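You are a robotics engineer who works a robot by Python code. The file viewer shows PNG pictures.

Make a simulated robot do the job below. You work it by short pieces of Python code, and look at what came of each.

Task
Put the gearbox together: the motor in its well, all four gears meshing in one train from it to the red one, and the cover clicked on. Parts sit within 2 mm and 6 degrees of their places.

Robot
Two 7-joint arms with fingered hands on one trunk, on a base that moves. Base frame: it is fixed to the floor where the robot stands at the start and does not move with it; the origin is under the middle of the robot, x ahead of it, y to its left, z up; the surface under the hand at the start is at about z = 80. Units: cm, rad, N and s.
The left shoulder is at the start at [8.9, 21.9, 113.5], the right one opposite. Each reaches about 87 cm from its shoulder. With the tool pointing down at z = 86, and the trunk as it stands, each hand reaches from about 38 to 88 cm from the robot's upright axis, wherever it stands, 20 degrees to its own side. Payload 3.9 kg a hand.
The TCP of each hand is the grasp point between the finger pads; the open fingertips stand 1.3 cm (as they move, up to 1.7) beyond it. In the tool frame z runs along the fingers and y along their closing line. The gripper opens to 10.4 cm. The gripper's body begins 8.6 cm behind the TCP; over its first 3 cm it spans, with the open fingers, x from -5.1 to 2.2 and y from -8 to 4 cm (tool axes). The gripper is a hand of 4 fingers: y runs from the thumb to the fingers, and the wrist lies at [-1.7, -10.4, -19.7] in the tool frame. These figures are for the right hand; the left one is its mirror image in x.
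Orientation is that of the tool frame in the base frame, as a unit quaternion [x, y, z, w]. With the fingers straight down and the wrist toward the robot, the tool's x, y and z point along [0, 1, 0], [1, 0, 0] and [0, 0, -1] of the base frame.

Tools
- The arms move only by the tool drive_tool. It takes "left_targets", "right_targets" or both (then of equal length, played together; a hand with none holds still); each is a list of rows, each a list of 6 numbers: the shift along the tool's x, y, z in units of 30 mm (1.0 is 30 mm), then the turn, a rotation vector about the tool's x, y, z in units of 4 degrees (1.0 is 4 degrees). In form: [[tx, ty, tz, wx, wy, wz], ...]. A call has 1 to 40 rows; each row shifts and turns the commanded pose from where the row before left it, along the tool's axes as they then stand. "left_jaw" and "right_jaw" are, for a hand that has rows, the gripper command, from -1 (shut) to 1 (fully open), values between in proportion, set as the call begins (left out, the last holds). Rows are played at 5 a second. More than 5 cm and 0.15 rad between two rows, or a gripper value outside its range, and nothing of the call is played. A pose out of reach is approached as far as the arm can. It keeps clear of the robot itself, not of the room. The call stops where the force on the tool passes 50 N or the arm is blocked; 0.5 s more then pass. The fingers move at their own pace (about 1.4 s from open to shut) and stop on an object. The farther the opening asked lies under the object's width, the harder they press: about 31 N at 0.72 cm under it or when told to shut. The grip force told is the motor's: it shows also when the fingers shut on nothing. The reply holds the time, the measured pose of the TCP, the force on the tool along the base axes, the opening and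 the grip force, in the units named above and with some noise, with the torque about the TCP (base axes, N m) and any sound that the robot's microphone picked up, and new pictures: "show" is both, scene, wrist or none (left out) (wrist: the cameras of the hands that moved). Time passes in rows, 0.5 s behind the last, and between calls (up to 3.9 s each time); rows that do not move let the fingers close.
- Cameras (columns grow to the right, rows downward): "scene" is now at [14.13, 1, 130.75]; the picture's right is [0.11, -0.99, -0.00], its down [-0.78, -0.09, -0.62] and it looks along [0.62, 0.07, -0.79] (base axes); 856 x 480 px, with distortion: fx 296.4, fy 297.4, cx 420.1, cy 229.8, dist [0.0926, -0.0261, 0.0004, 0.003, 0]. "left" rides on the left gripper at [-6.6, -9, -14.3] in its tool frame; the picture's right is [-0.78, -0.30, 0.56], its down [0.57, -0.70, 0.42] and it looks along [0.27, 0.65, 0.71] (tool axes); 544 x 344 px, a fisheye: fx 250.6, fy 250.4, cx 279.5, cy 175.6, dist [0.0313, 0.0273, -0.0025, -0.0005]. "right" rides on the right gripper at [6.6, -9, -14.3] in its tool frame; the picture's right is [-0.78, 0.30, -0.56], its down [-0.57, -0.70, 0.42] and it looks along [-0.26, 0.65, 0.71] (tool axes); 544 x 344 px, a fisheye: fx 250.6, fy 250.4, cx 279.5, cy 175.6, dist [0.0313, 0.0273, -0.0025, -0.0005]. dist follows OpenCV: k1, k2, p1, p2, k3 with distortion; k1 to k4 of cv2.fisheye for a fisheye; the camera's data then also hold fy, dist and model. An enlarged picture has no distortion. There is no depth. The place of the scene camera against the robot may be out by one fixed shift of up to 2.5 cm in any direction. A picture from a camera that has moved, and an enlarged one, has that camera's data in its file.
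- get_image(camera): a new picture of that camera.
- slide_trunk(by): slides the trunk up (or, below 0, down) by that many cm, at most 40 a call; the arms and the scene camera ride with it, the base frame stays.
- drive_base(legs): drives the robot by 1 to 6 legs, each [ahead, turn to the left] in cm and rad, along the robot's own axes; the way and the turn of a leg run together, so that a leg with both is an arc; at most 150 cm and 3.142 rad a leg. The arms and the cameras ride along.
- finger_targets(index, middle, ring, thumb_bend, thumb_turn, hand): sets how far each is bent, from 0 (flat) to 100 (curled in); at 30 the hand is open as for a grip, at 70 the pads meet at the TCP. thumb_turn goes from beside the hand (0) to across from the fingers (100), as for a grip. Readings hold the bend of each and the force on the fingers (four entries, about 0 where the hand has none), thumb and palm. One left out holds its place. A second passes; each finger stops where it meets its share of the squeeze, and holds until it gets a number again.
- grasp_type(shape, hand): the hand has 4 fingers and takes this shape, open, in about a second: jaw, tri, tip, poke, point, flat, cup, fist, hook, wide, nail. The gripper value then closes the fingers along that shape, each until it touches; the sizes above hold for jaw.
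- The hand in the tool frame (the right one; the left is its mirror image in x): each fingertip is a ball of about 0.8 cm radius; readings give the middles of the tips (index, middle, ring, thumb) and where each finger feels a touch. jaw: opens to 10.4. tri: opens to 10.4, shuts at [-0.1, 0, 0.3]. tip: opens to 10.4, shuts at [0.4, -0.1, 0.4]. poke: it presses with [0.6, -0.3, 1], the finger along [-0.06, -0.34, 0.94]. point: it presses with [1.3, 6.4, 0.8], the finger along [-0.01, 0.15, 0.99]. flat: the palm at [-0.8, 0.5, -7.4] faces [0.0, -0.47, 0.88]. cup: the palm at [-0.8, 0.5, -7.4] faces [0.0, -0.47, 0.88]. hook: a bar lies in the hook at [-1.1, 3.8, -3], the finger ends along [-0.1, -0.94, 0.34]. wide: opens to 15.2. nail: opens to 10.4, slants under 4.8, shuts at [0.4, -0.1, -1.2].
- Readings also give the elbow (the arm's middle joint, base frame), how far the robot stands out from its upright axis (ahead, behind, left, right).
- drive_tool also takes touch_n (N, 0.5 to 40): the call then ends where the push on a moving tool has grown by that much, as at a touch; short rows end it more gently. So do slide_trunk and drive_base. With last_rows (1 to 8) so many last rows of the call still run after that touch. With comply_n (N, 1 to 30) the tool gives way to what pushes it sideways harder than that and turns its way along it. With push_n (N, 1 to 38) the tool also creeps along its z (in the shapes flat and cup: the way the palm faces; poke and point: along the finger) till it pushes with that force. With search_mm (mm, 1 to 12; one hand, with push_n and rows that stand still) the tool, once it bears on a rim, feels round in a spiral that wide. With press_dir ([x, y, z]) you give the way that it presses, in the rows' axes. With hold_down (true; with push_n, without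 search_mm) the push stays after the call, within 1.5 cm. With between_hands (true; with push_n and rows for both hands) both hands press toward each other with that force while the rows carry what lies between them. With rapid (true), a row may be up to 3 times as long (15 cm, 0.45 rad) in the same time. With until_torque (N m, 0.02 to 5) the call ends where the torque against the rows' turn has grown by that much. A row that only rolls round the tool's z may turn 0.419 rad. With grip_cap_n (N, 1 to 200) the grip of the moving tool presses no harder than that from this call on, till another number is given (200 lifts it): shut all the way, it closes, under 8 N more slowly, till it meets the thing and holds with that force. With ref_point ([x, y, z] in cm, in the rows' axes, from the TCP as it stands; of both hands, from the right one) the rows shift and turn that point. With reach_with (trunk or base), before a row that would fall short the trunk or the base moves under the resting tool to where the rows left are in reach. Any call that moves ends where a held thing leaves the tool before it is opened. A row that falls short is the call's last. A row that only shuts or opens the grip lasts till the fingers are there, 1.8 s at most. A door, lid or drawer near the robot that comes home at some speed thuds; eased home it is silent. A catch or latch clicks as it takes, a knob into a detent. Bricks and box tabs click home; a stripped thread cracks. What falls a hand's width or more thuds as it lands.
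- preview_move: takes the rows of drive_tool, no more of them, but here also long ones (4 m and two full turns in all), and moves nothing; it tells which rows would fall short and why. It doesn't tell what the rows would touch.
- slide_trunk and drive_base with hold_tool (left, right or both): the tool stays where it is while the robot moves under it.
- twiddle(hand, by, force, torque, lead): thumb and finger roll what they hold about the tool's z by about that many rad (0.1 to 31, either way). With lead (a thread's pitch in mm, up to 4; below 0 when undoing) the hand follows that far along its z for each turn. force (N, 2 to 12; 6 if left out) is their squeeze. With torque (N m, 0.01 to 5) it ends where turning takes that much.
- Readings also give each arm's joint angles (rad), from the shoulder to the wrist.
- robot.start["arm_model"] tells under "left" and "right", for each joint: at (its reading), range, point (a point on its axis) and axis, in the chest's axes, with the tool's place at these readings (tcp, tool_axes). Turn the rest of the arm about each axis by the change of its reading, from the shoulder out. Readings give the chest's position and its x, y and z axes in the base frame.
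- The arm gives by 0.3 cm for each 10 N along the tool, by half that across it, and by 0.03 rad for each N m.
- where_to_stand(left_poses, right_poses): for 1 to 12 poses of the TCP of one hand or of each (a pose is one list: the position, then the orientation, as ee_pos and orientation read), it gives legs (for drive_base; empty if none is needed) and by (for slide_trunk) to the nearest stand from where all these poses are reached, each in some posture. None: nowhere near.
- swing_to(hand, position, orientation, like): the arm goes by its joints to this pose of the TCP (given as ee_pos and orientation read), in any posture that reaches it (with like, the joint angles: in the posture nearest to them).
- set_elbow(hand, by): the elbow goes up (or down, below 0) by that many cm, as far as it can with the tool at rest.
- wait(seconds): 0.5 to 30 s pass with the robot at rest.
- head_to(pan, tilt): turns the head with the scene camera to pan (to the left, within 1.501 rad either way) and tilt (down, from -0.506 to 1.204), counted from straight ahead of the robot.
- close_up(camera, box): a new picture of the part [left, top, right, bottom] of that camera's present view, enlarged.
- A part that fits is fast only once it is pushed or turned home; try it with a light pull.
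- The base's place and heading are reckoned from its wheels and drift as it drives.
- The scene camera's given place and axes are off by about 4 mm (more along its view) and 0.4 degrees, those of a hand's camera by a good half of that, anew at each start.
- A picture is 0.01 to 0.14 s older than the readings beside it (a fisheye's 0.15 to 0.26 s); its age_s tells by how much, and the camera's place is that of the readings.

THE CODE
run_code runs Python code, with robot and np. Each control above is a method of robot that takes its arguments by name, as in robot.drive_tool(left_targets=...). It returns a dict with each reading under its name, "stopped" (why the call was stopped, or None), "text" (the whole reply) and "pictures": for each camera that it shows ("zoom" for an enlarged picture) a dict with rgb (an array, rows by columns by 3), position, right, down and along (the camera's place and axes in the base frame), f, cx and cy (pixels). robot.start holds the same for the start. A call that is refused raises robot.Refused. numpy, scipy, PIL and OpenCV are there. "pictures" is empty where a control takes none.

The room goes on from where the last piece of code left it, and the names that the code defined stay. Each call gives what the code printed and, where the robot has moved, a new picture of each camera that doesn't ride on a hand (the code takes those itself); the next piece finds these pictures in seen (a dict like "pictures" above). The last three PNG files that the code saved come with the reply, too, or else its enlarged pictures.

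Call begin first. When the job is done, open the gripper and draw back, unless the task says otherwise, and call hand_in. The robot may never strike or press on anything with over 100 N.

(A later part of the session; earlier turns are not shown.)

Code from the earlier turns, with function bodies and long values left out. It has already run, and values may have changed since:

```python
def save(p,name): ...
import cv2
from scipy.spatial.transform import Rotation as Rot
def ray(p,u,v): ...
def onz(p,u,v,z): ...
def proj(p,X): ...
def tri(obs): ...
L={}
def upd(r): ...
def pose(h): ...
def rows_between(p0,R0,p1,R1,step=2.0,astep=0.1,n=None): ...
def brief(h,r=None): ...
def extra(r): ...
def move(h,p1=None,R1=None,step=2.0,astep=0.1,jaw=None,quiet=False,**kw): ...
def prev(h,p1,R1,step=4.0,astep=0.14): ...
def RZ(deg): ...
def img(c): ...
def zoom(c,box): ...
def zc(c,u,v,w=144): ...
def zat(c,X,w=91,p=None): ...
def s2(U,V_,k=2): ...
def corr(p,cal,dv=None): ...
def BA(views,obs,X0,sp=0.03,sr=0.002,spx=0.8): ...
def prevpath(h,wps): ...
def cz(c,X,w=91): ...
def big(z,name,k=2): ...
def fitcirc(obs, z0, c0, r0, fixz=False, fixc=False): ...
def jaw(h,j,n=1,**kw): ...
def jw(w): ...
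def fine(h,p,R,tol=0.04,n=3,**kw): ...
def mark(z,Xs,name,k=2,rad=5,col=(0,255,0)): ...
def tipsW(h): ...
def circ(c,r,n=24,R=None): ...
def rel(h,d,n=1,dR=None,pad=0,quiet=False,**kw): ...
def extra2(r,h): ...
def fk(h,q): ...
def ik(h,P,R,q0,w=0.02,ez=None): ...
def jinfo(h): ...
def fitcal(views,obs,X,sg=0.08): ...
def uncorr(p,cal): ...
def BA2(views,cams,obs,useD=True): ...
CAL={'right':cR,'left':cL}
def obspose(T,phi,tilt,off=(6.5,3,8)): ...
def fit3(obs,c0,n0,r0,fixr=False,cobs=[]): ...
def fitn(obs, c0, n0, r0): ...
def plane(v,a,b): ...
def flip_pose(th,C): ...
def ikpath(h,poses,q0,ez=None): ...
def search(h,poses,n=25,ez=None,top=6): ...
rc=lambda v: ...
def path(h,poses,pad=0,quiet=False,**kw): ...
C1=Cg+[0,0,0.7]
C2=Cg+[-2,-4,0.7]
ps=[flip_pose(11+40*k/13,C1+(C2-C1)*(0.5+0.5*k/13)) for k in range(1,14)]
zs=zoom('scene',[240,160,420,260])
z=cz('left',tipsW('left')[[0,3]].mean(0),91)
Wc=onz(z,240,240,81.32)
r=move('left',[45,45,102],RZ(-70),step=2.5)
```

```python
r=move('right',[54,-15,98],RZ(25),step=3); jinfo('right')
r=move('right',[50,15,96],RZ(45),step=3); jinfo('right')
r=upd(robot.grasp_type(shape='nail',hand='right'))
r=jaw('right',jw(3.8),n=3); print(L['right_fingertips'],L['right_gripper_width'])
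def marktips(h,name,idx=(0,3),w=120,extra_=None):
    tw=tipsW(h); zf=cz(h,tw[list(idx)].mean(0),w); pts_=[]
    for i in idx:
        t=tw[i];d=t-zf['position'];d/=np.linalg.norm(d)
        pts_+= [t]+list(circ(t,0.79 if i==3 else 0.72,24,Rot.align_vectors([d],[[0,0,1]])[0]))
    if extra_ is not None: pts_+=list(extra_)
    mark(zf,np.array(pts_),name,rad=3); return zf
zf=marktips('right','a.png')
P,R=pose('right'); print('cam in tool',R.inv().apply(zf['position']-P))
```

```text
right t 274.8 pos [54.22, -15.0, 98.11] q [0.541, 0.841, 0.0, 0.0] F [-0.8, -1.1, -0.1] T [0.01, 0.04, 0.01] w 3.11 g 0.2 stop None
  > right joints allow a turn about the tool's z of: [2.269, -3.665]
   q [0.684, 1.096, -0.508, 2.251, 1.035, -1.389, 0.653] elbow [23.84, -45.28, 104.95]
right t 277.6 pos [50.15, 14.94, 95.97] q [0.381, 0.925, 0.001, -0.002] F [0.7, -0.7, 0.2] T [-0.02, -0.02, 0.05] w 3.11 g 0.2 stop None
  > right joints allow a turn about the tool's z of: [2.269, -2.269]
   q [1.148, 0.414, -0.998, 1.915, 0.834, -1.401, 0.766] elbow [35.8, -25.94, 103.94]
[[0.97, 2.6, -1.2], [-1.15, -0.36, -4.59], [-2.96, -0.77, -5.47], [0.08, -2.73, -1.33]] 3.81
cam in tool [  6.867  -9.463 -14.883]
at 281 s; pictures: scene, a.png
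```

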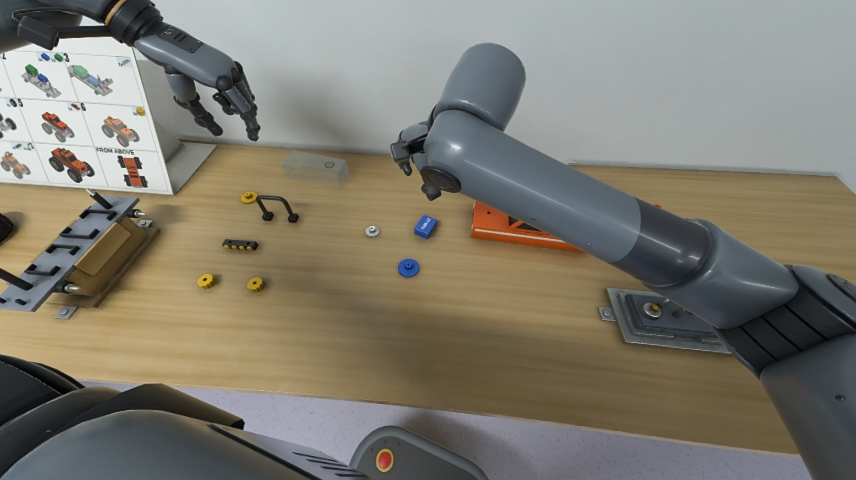

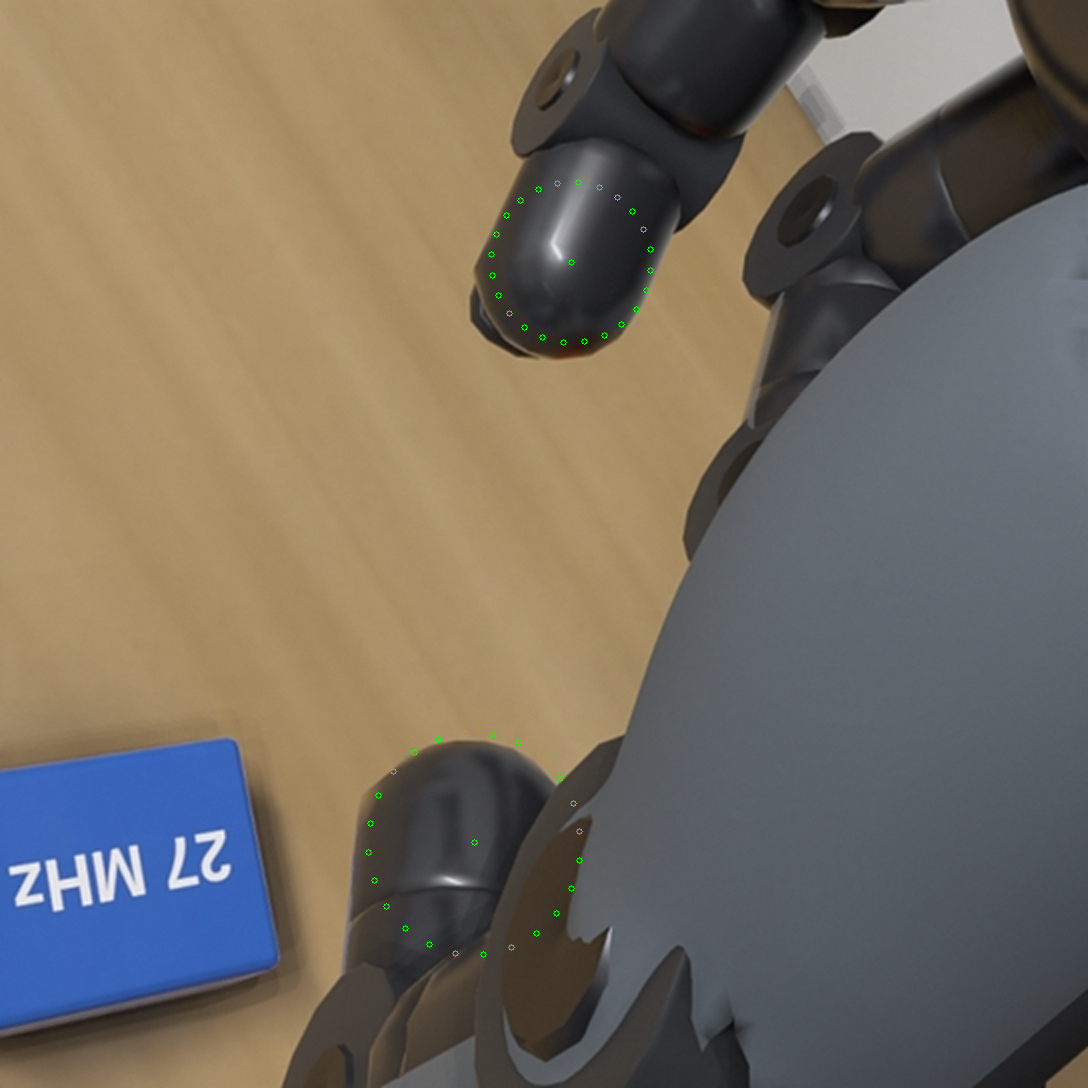

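```python
S=img('scene')
W0=np.array([48.9,24.6,81.]); VW=[]
for i,R in enumerate([RZ(25),RZ(85)]):
    P=W0-R.apply([3,2,5.5])
    r=move('right',P,R,step=2,quiet=True)
    r=upd(robot.wait(seconds=0.5)); brief('right')
    z=cz('right',W0); VW.append(z); big(z,'abc'[i]+'.png')
```

```text
right t 282.8 pos [48.24, 20.92, 86.26] q [0.537, 0.844, 0.001, 0.004] F [-0.3, -0.6, -0.1] T [-0.02, 0.03, 0.0] w 3.8 g 0.1 stop None
right t 285.9 pos [51.7, 22.62, 86.77] q [0.042, 0.999, 0.001, -0.001] F [0.3, 0.6, -0.1] T [0.02, 0.06, 0.0] w 3.8 g 0.1 stop None
at 286 s; pictures: scene, a.png, b.png
```

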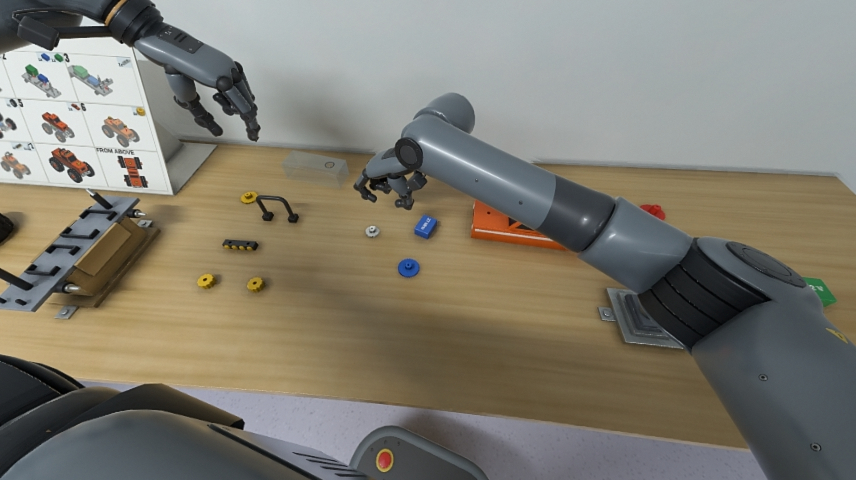

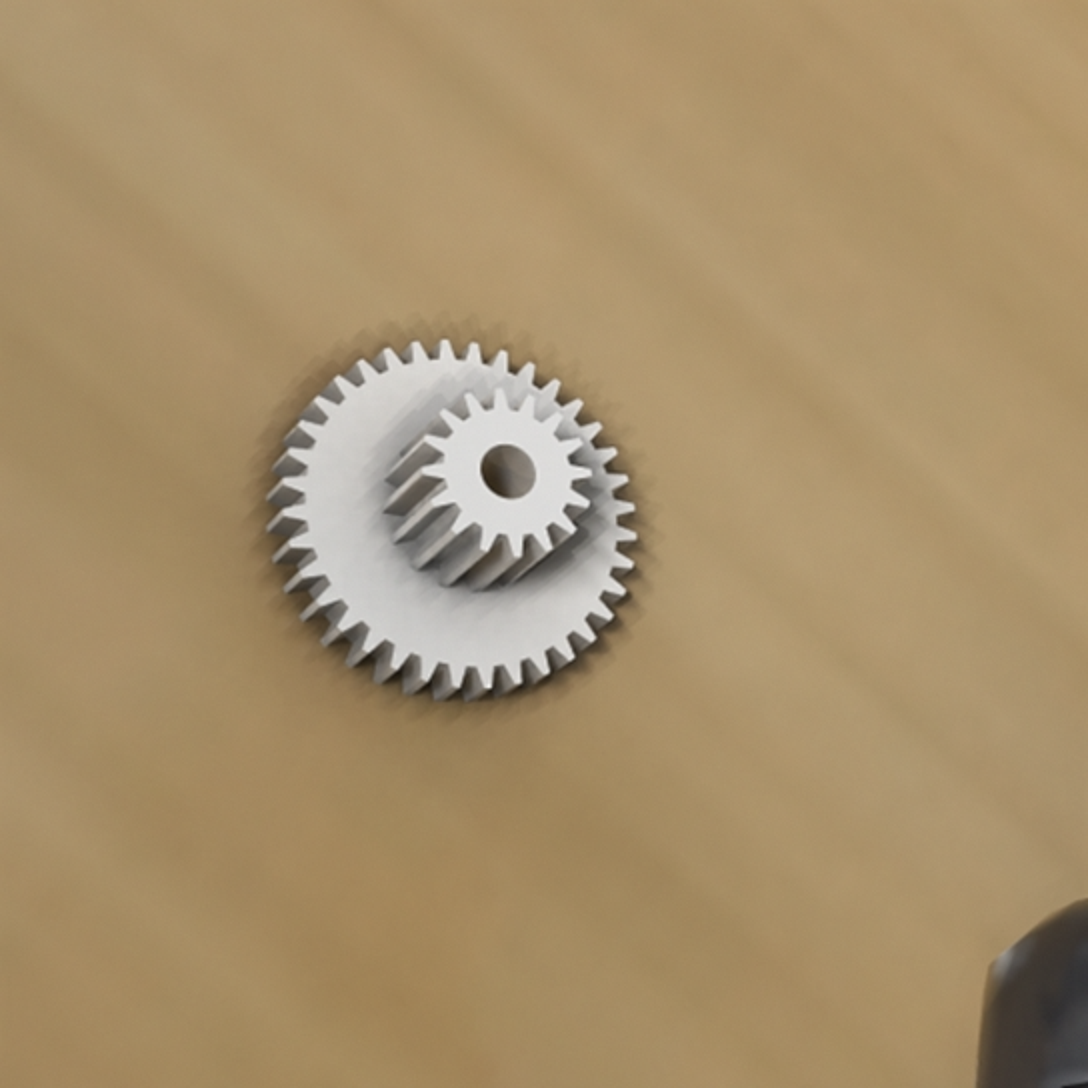

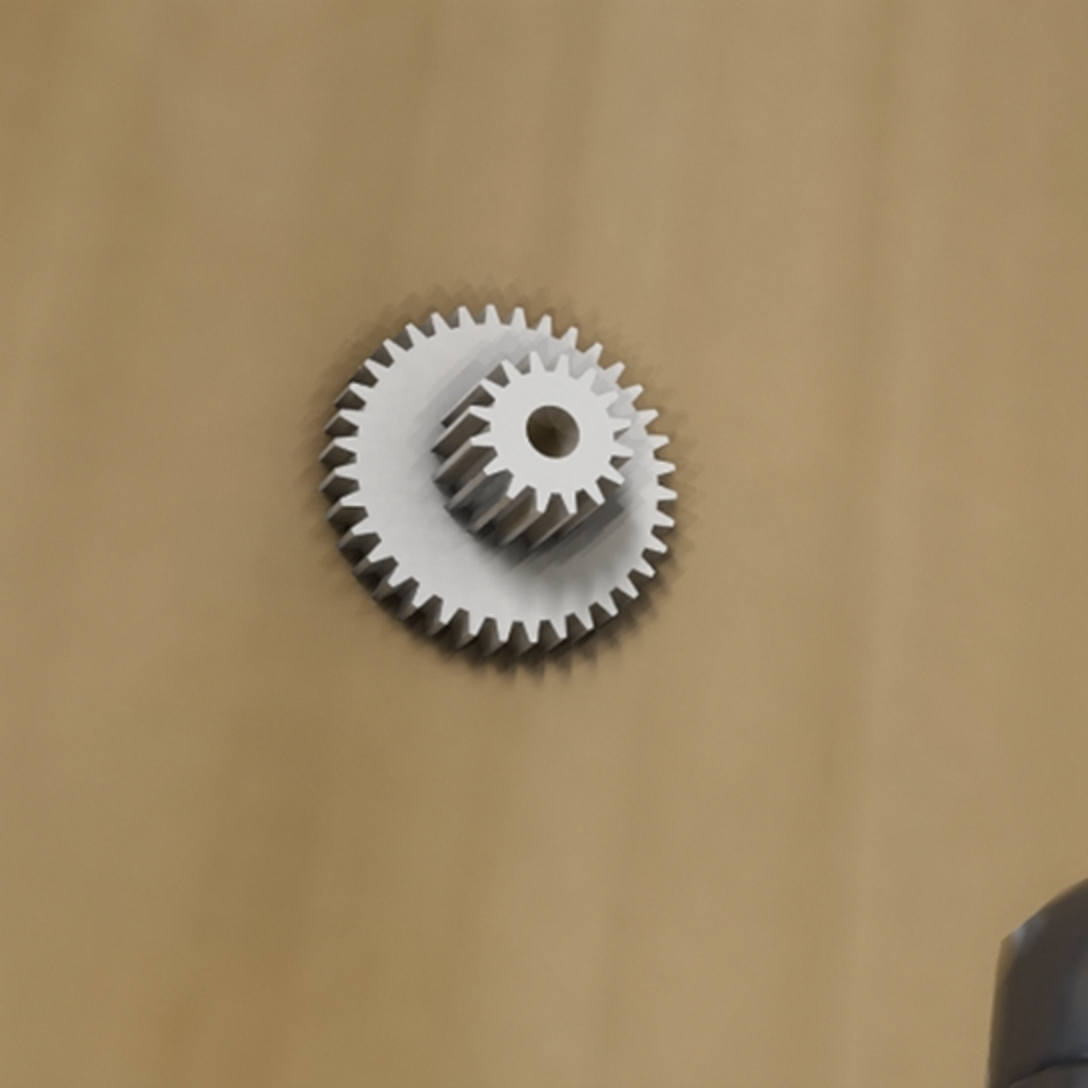

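```python
Wt,res_=tri([(VW[0],*s2(508,471)),(VW[1],*s2(553,431))]);print(Wt,res_)
print('disc top',fitcirc([(VW[0],[(283,482),(445,340),(581,401),(635,507),(595,640),(457,688),(328,619)]),(VW[1],[(335,444),(464,306),(600,345),(676,494),(614,614),(503,640),(378,559)])],80.4,Wt,1.5))
Rg=RZ(55); pn=np.array([0.47,-0.07,0])
Pg=Wt-Rg.apply(pn); Pg[2]=82.0
r=move('right',Pg+[0,0,2.5],Rg,step=1.5,quiet=True)
r=move('right',Pg,Rg,step=0.4)
r=move('right',[Pg[0],Pg[1],80.6],Rg,step=0.25,touch_n=3)
r=upd(robot.wait(seconds=0.5)); brief('right')
zf=marktips('right','a.png',extra_=np.r_[[Wt],circ([Wt[0],Wt[1],Wt[2]-0.9],1.52,36)])
print('pinch mid',tipsW('right')[[0,3]].mean(0))
```

```text
[48.394 25.211 81.139] [0.1133542553580317, 0.11335425535803104]
disc top (array([48.403, 25.181, 80.248,  1.536]), np.float64(0.13147430260626303))
right t 289.1 pos [48.84, 25.06, 82.21] q [0.302, 0.953, -0.003, 0.001] F [-0.4, 0.6, 0.0] T [-0.03, -0.02, 0.02] w 3.8 g 0.0 stop None
  > right joints allow a turn about the tool's z of: [1.047, -1.222]
right t 291.0 pos [48.84, 24.86, 80.28] q [0.299, 0.954, 0.001, 0.001] F [-0.5, -0.2, 0.0] T [-0.01, 0.01, -0.02] w 3.8 g 0.1 stop None
  > right joints allow a turn about the tool's z of: [1.047, -1.222]
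right t 291.5 pos [48.84, 24.86, 80.3] q [0.299, 0.954, 0.001, 0.001] F [-0.6, -1.0, -0.3] T [-0.02, -0.03, 0.02] w 3.8 g 0.1 stop None
pinch mid [48.369 25.105 81.564]
at 292 s; pictures: scene, a.png
```

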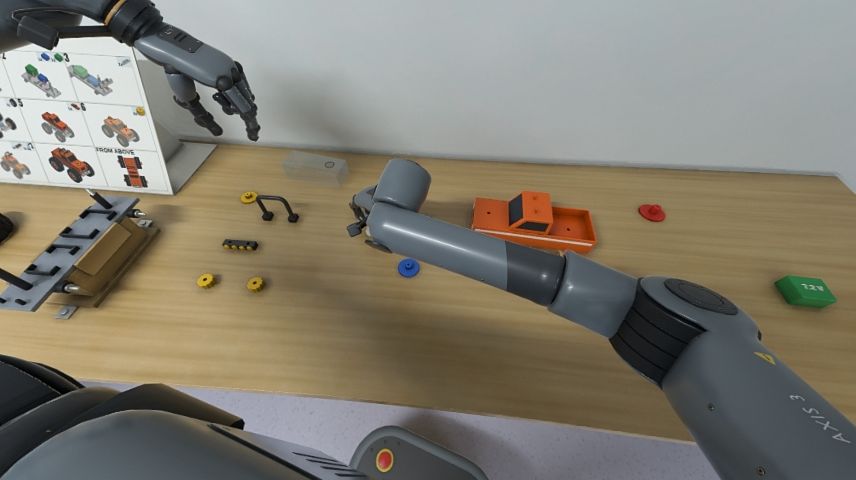

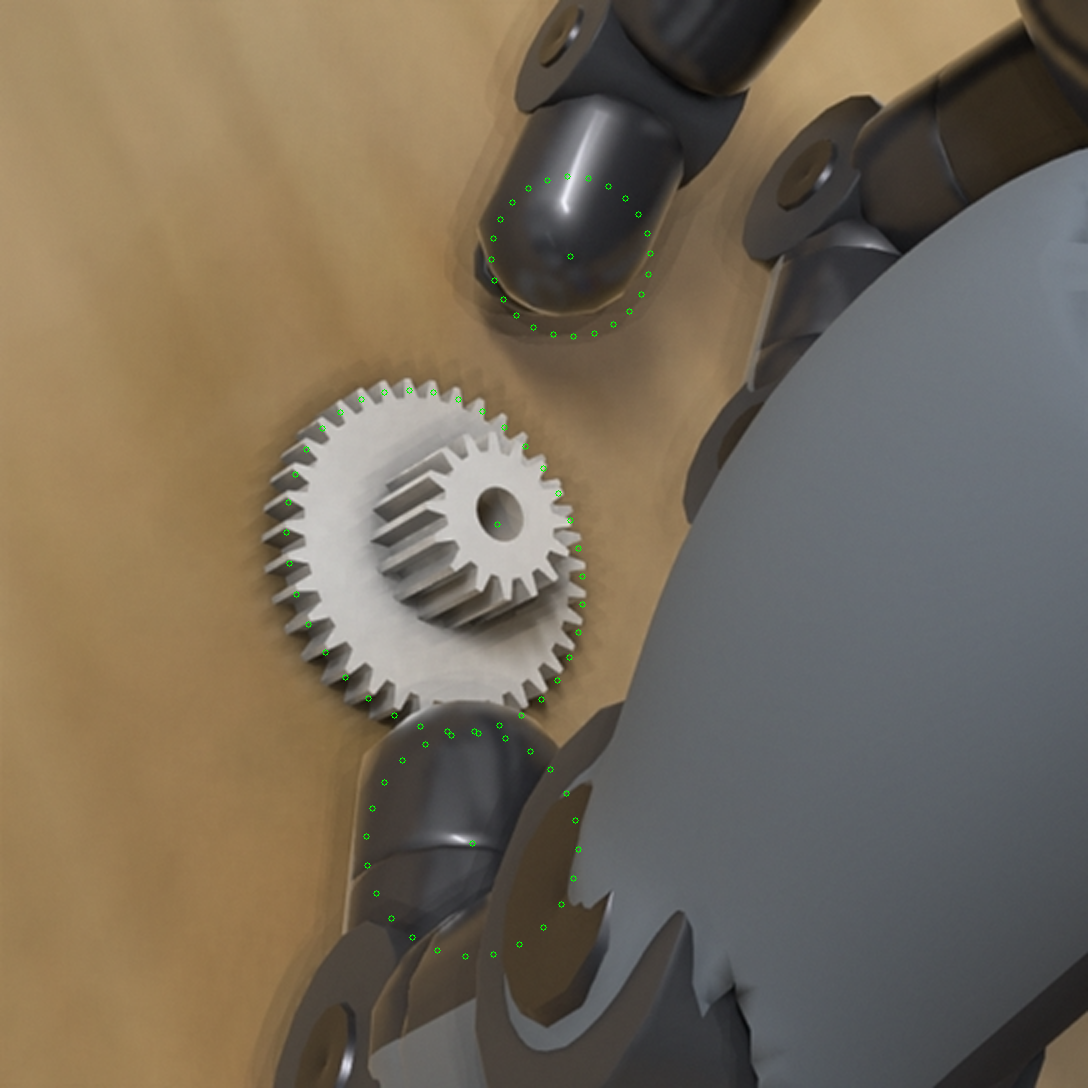

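```python
def camtool(h):
    p=img(h);P,R=pose(h)
    M=np.array([p['right'],p['down'],p['along']],float)
    return R.inv().apply(np.array(p['position'])-P), R.inv().apply(M)
for i in range(4):
    r=upd(robot.wait(seconds=0.5)); a,b=camtool('right'); print(L['right_ee_pos'],L['right_orientation'],a,b[2],b[0],L['right_fingertips'][0])
print(zf['cx'],zf['cy'],zf['f'])
zf=marktips('right','a.png',extra_=np.r_[[Wt],circ([Wt[0],Wt[1],Wt[2]-0.9],1.52,36)]);print(zf['cx'],zf['cy'],zf['f'])
```

```text
[48.84, 24.85, 80.3] [0.299, 0.954, 0.001, 0.001] [  6.765  -8.881 -14.331] [-0.263  0.648  0.715] [-0.776  0.297 -0.556] [0.97, 2.6, -1.2]
[48.85, 24.85, 80.3] [0.299, 0.954, 0.001, 0.001] [  6.773  -8.887 -14.331] [-0.263  0.648  0.715] [-0.776  0.297 -0.556] [0.97, 2.6, -1.2]
[48.84, 24.85, 80.3] [0.299, 0.954, 0.001, 0.001] [  6.765  -8.881 -14.331] [-0.263  0.648  0.715] [-0.776  0.298 -0.555] [0.97, 2.6, -1.2]
[48.84, 24.85, 80.3] [0.299, 0.954, 0.001, 0.001] [  6.765  -8.881 -14.331] [-0.263  0.648  0.715] [-0.776  0.297 -0.556] [0.97, 2.6, -1.2]
255.3 72.6 1058.9
255.3 72.6 1058.9
at 294 s; pictures: scene, a.png
```

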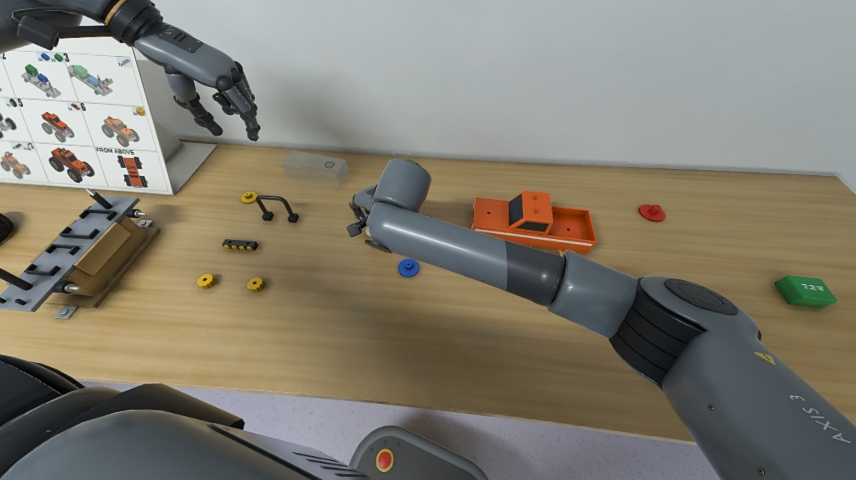

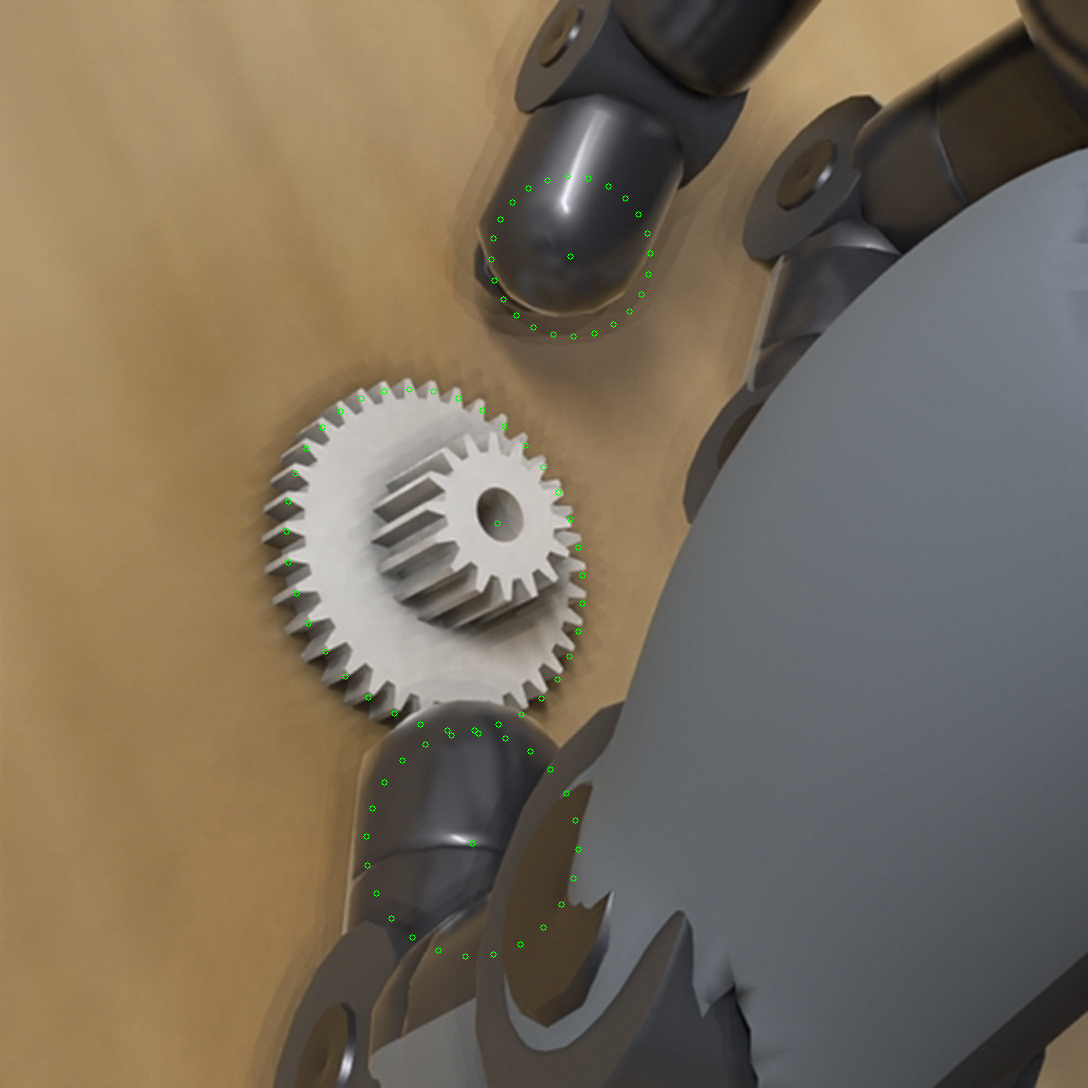

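```python
r=rel('right',[0,0,1.8],n=3,pad=2,quiet=True)
def borec(z,guess,rad=40):
    g=cv2.cvtColor(z['rgb'],cv2.COLOR_RGB2GRAY).astype(float)
    return g
log=[];ref=None
box=[190,180,290,280]
for i,d in enumerate([[0,0,0]]+[[0.1,0,0]]*4+[[-0.1,0,0]]*4+[[0,0.1,0]]*2+[[0,-0.1,0]]*2):
    r=rel('right',d,n=1,pad=2,quiet=True)
    z=corr(zoom('right',box),CAL['right'])
    g=z['rgb'].astype(float); m=((g[...,2]>150)&(g[...,2]>0.85*g[...,0])).astype(np.uint8)
    nlab,lab,st,cen=cv2.connectedComponentsWithStats(m); k=1+np.argmax(st[1:,4]); u,v=cen[k]
    Xg=onz(z,u,v,80.6)
    log.append(np.r_[d,L['right_ee_pos'],z['position'],Xg[:2],fk('right',L['right_joint angles'])[0]])
log=np.array(log);cm=np.cumsum(log[:,:3],0)
print(np.c_[cm,log[:,3:6]-log[0,3:6]-cm,log[:,6:9]-log[0,6:9]-cm,log[:,9:11]-log[0,9:11],log[:,11:]-log[0,11:]-cm].round(2))
save(z,'a.png')
```

```text
[[ 0.    0.    0.    0.    0.    0.    0.    0.    0.    0.    0.    0.    0.    0.  ]
 [ 0.1   0.    0.   -0.01  0.15 -0.01  0.05  0.04  0.01  0.05 -0.03  0.13  0.   -0.03]
 [ 0.2   0.    0.   -0.04  0.07 -0.06 -0.04  0.06  0.15 -0.    0.07  0.15 -0.03 -0.05]
 [ 0.3   0.    0.   -0.15  0.08 -0.06 -0.16  0.06  0.15  0.    0.05  0.05 -0.03 -0.05]
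 [ 0.4   0.    0.   -0.13  0.08 -0.04 -0.07  0.06 -0.06 -0.04  0.06  0.06 -0.06 -0.04]
 [ 0.3   0.    0.   -0.03  0.08 -0.05  0.03  0.06 -0.07 -0.02  0.05  0.17 -0.06 -0.04]
 [ 0.2   0.    0.   -0.03  0.13 -0.04  0.07  0.05  0.03  0.08 -0.03  0.17 -0.   -0.09]
 [ 0.1   0.    0.    0.02  0.06  0.05 -0.03  0.01  0.1  -0.02 -0.    0.18 -0.14  0.02]
 [ 0.    0.    0.   -0.03 -0.05 -0.02  0.06 -0.08  0.03  0.09 -0.09  0.09 -0.13 -0.05]
 [ 0.    0.1   0.    0.02  0.   -0.05 -0.   -0.02  0.04  0.02  0.01  0.09 -0.1  -0.1 ]
 [ 0.    0.2   0.   -0.1   0.07  0.02 -0.06 -0.01 -0.04 -0.07  0.01  0.12 -0.11 -0.07]
 [ 0.    0.1   0.   -0.08  0.14  0.04 -0.04  0.06 -0.03 -0.07 -0.01  0.12 -0.02 -0.08]
 [ 0.    0.    0.   -0.09  0.05 -0.03  0.09  0.12 -0.03  0.06  0.15  0.18 -0.17 -0.02]]
at 304 s; pictures: scene, a.png
```

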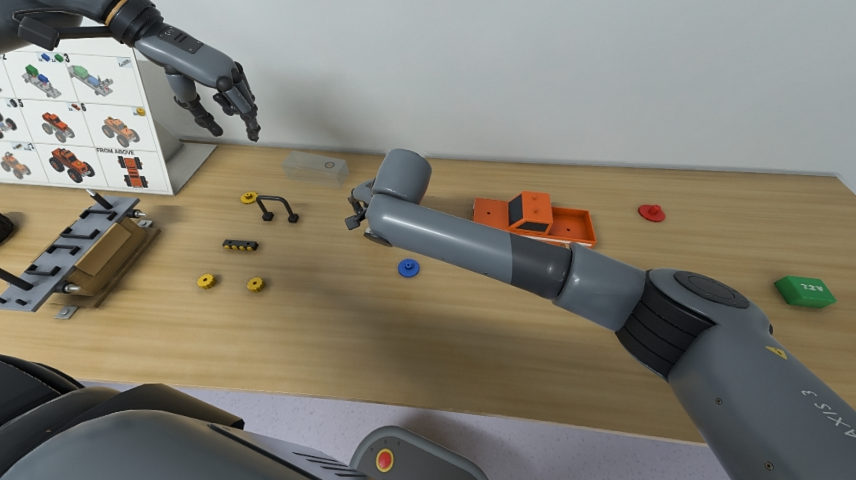

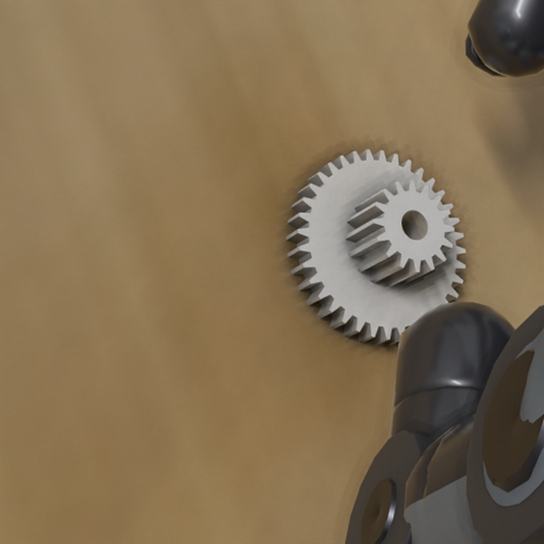

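```python
P,R=pose('right')
ct=R.inv().apply((log[:,6:9]-log[:,3:6]).mean(0)); print(ct)
a,b=camtool('right'); MT={'right':b.copy()}
Mx=MT['right'].T; U_,_,Vt=np.linalg.svd(Mx); Mx=U_@Vt
CT={'right':(ct,Mx@Rot.from_rotvec(CAL['right'][3:]).as_matrix())}
def tz(h,Xt,w=91):
    # enlarged picture with the camera given in the tool frame
    pos,M=CT[h]
    base=dict(position=pos,right=M[:,0],down=M[:,1],along=M[:,2],f=250.6,fy=250.4,cx=279.5,cy=175.6,dist=[0.0313,0.0273,-0.0025,-0.0005],model='fisheye')
    u,v=proj(base,[Xt])[0]; l=min(max(0,u-w/2),544-w);t=min(max(0,v-w/2),344-w)
    z=dict(zoom(h,[l,t,l+w,t+w])); z['wpos']=np.array(z['position'])
    z.update(position=pos,right=M[:,0],down=M[:,1],along=M[:,2]); return z
def tipmarks(h,z,idx=(0,3)):
    pts_=[]
    for i in idx:
        t=np.array(L[h+'_fingertips'][i]);d=t-z['position'];d/=np.linalg.norm(d)
        pts_+= [t]+list(circ(t,0.8 if i==3 else 0.75,24,Rot.align_vectors([d],[[0,0,1]])[0]))
    return np.array(pts_)
r=rel('right',[0,0,-1.5],n=3,quiet=True)
r=rel('right',[0,0,-1.4],n=20,touch_n=2.5)
r=upd(robot.wait(seconds=0.6)); brief('right'); extra2(r,'right'); print(L['right_fingertips'],L['right_finger forces'])
z=tz('right',[0.47,-0.07,-1],110); mark(z,tipmarks('right',z),'a.png',rad=3)
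```

```text
[  6.815  -9.313 -14.862]
right t 309.4 pos [48.85, 25.08, 79.62] q [0.299, 0.954, 0.001, 0.001] F [0.2, -0.2, 1.1] T [0.03, 0.0, -0.01] w 3.75 g 0.1 stop stopped in row 20 (right hand): the force on the tool changed by as much as was asked; the commanded pose now lies on the row's line, as far along as the tool got
  > right_touch: [[1.38, 1.97, -0.3], -, -, -]
right t 310.1 pos [48.85, 25.08, 79.66] q [0.299, 0.954, 0.001, 0.001] F [-0.1, -0.1, 1.9] T [0.05, -0.03, 0.02] w 3.7 g 0.1 stop None
  > right_mean force: [-0.26, -0.73, 1.77]
  > right_touch: [[1.29, 2.0, -0.41], -, -, -]
[[1.01, 2.56, -1.2], [-1.15, -0.36, -4.59], [-2.96, -0.77, -5.47], [0.08, -2.73, -1.33]] [1.5, 0.0, 0.0, 0.1, 0.1, 0.0]
at 310 s; pictures: scene, a.png
```

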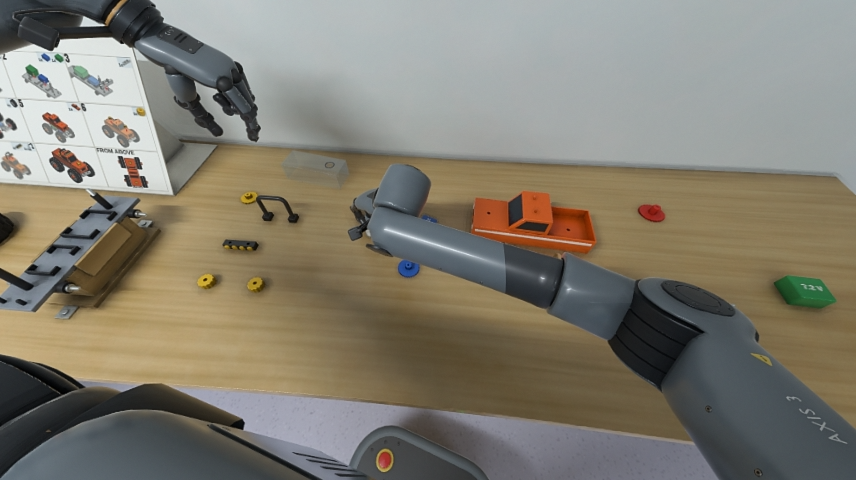

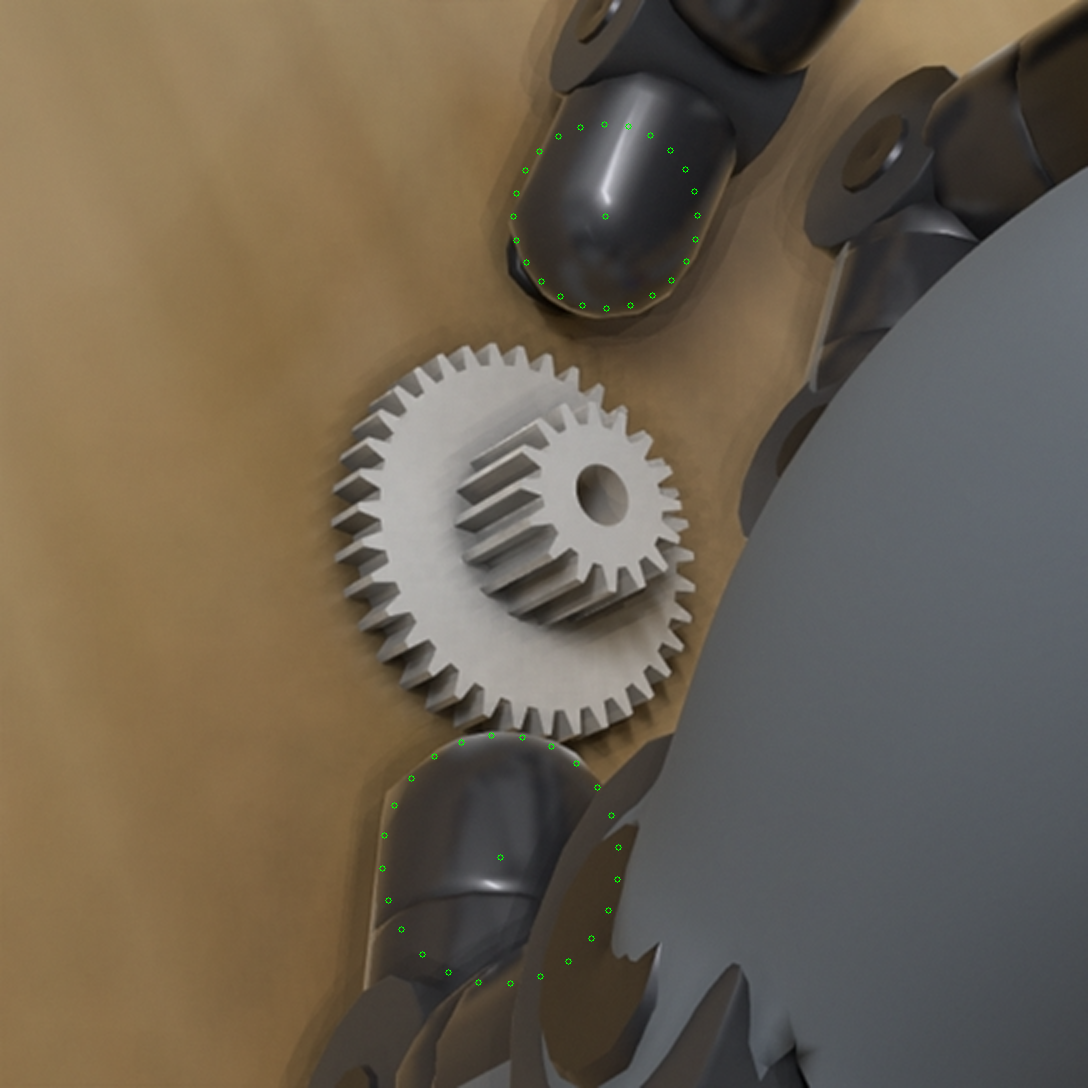

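```python
g=onz(z,*s2(602,495),-1.65);print(g)
print(fitcirc([(z,[(360,502),(376,407),(493,343),(602,385),(672,466),(694,556),(670,672),(574,738),(466,705),(396,617)])],-0.75,g,1.52,fixz=True))
def trel(h,d,n=1,pad=0,rot=(0,0,0),quiet=False,**kw):
    row=[float(x) for x in np.r_[np.array(d,float)/3/n,np.array(rot,float)/4/n]]
    r=upd(robot.drive_tool(**{h+'_targets':[row]*n+[[0]*6]*pad},**kw))
    if not quiet: brief(h); extra2(r,h)
    return r
```

```text
[ 0.417 -0.045 -1.65 ]
(array([ 0.414, -0.043, -0.75 ,  1.538]), np.float64(0.04700764411228797))
at 310 s; pictures: none, as the robot has not moved
```

```python
r=trel('right',[-0.06,0,0],n=1,quiet=True)
r=jaw('right',-1,n=10,grip_cap_n=5,push_n=3); brief('right'); extra2(r,'right'); print(L['right_fingertips'],L['right_finger forces'])
z=tz('right',[0.47,-0.07,-1],91); big(z,'a.png')
```

```text
right t 313.8 pos [48.83, 25.04, 79.57] q [0.299, 0.954, 0.001, 0.001] F [0.4, -0.4, 2.9] T [-0.03, -0.01, -0.02] w 2.15 g 5.2 stop None
  > right_mean force: [-0.18, -0.32, 3.28]
  > right_touch: [[0.58, 1.23, -0.61], -, -, [0.13, -1.47, -0.57]]
[[0.89, 1.59, -1.18], [-1.13, -0.32, -5.5], [-3.0, -0.46, -6.28], [0.0, -2.09, -1.31]] [5.8, 0.1, 0.0, 0.1, 6.1, 0.0]
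at 314 s; pictures: scene, a.png
```

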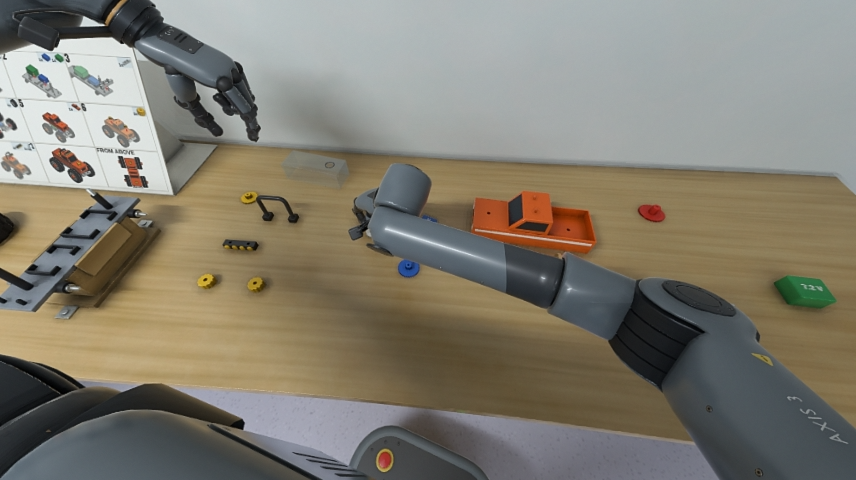

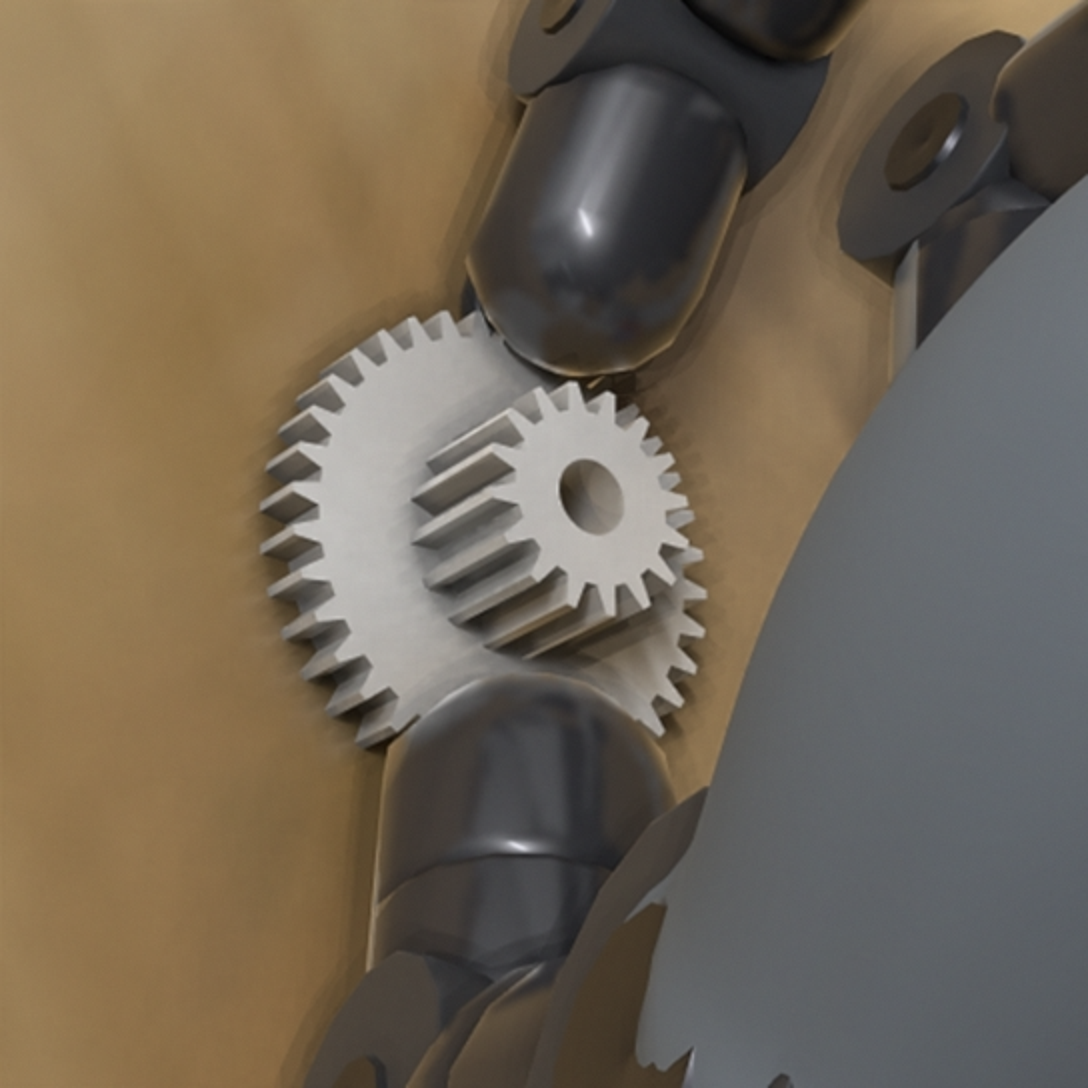

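```python
r=rel('right',[0,0,1.0],n=3,pad=2); print(L['right_fingertips'],L['right_finger forces'])
z1=tz('right',[0.47,-0.07,-1],91); big(z1,'a.png')
r=upd(robot.wait(seconds=5))
r=rel('right',[-4,0,0],n=3,quiet=True); r=rel('right',[4,0,0],n=3,pad=2)
r=upd(robot.wait(seconds=5)); print(L['right_fingertips'],L['right_finger forces'])
z2=tz('right',[0.47,-0.07,-1],91); big(z2,'b.png')
```

```text
right t 314.9 pos [48.88, 24.83, 80.57] q [0.299, 0.954, 0.001, 0.001] F [-0.5, -0.1, 0.7] T [0.01, 0.02, 0.0] w 2.13 g 5.0 stop None
  > right_mean force: [0.13, -0.09, 0.28]
  > right_touch: [[0.34, 1.2, -0.47], -, -, [0.02, -1.41, -0.5]]
[[0.87, 1.69, -1.21], [-1.13, -0.32, -5.5], [-3.0, -0.46, -6.28], [0.0, -2.09, -1.31]] [4.5, 0.0, 0.0, 0.1, 4.5, 0.1]
right t 322.2 pos [48.83, 24.84, 80.68] q [0.299, 0.954, 0.001, 0.001] F [-0.2, -0.1, 0.2] T [0.01, -0.02, -0.01] w 2.14 g 5.8 stop None
  > right_mean force: [0.33, 0.55, -0.11]
  > right_touch: [[0.47, 1.18, -0.53], -, -, [0.09, -1.53, -0.51]]
[[0.86, 1.61, -1.17], [-1.13, -0.32, -5.5], [-3.0, -0.46, -6.28], [0.11, -2.13, -1.3]] [4.0, 0.0, 0.0, 0.0, 4.1, 0.0]
at 327 s; pictures: scene, a.png, b.png
```

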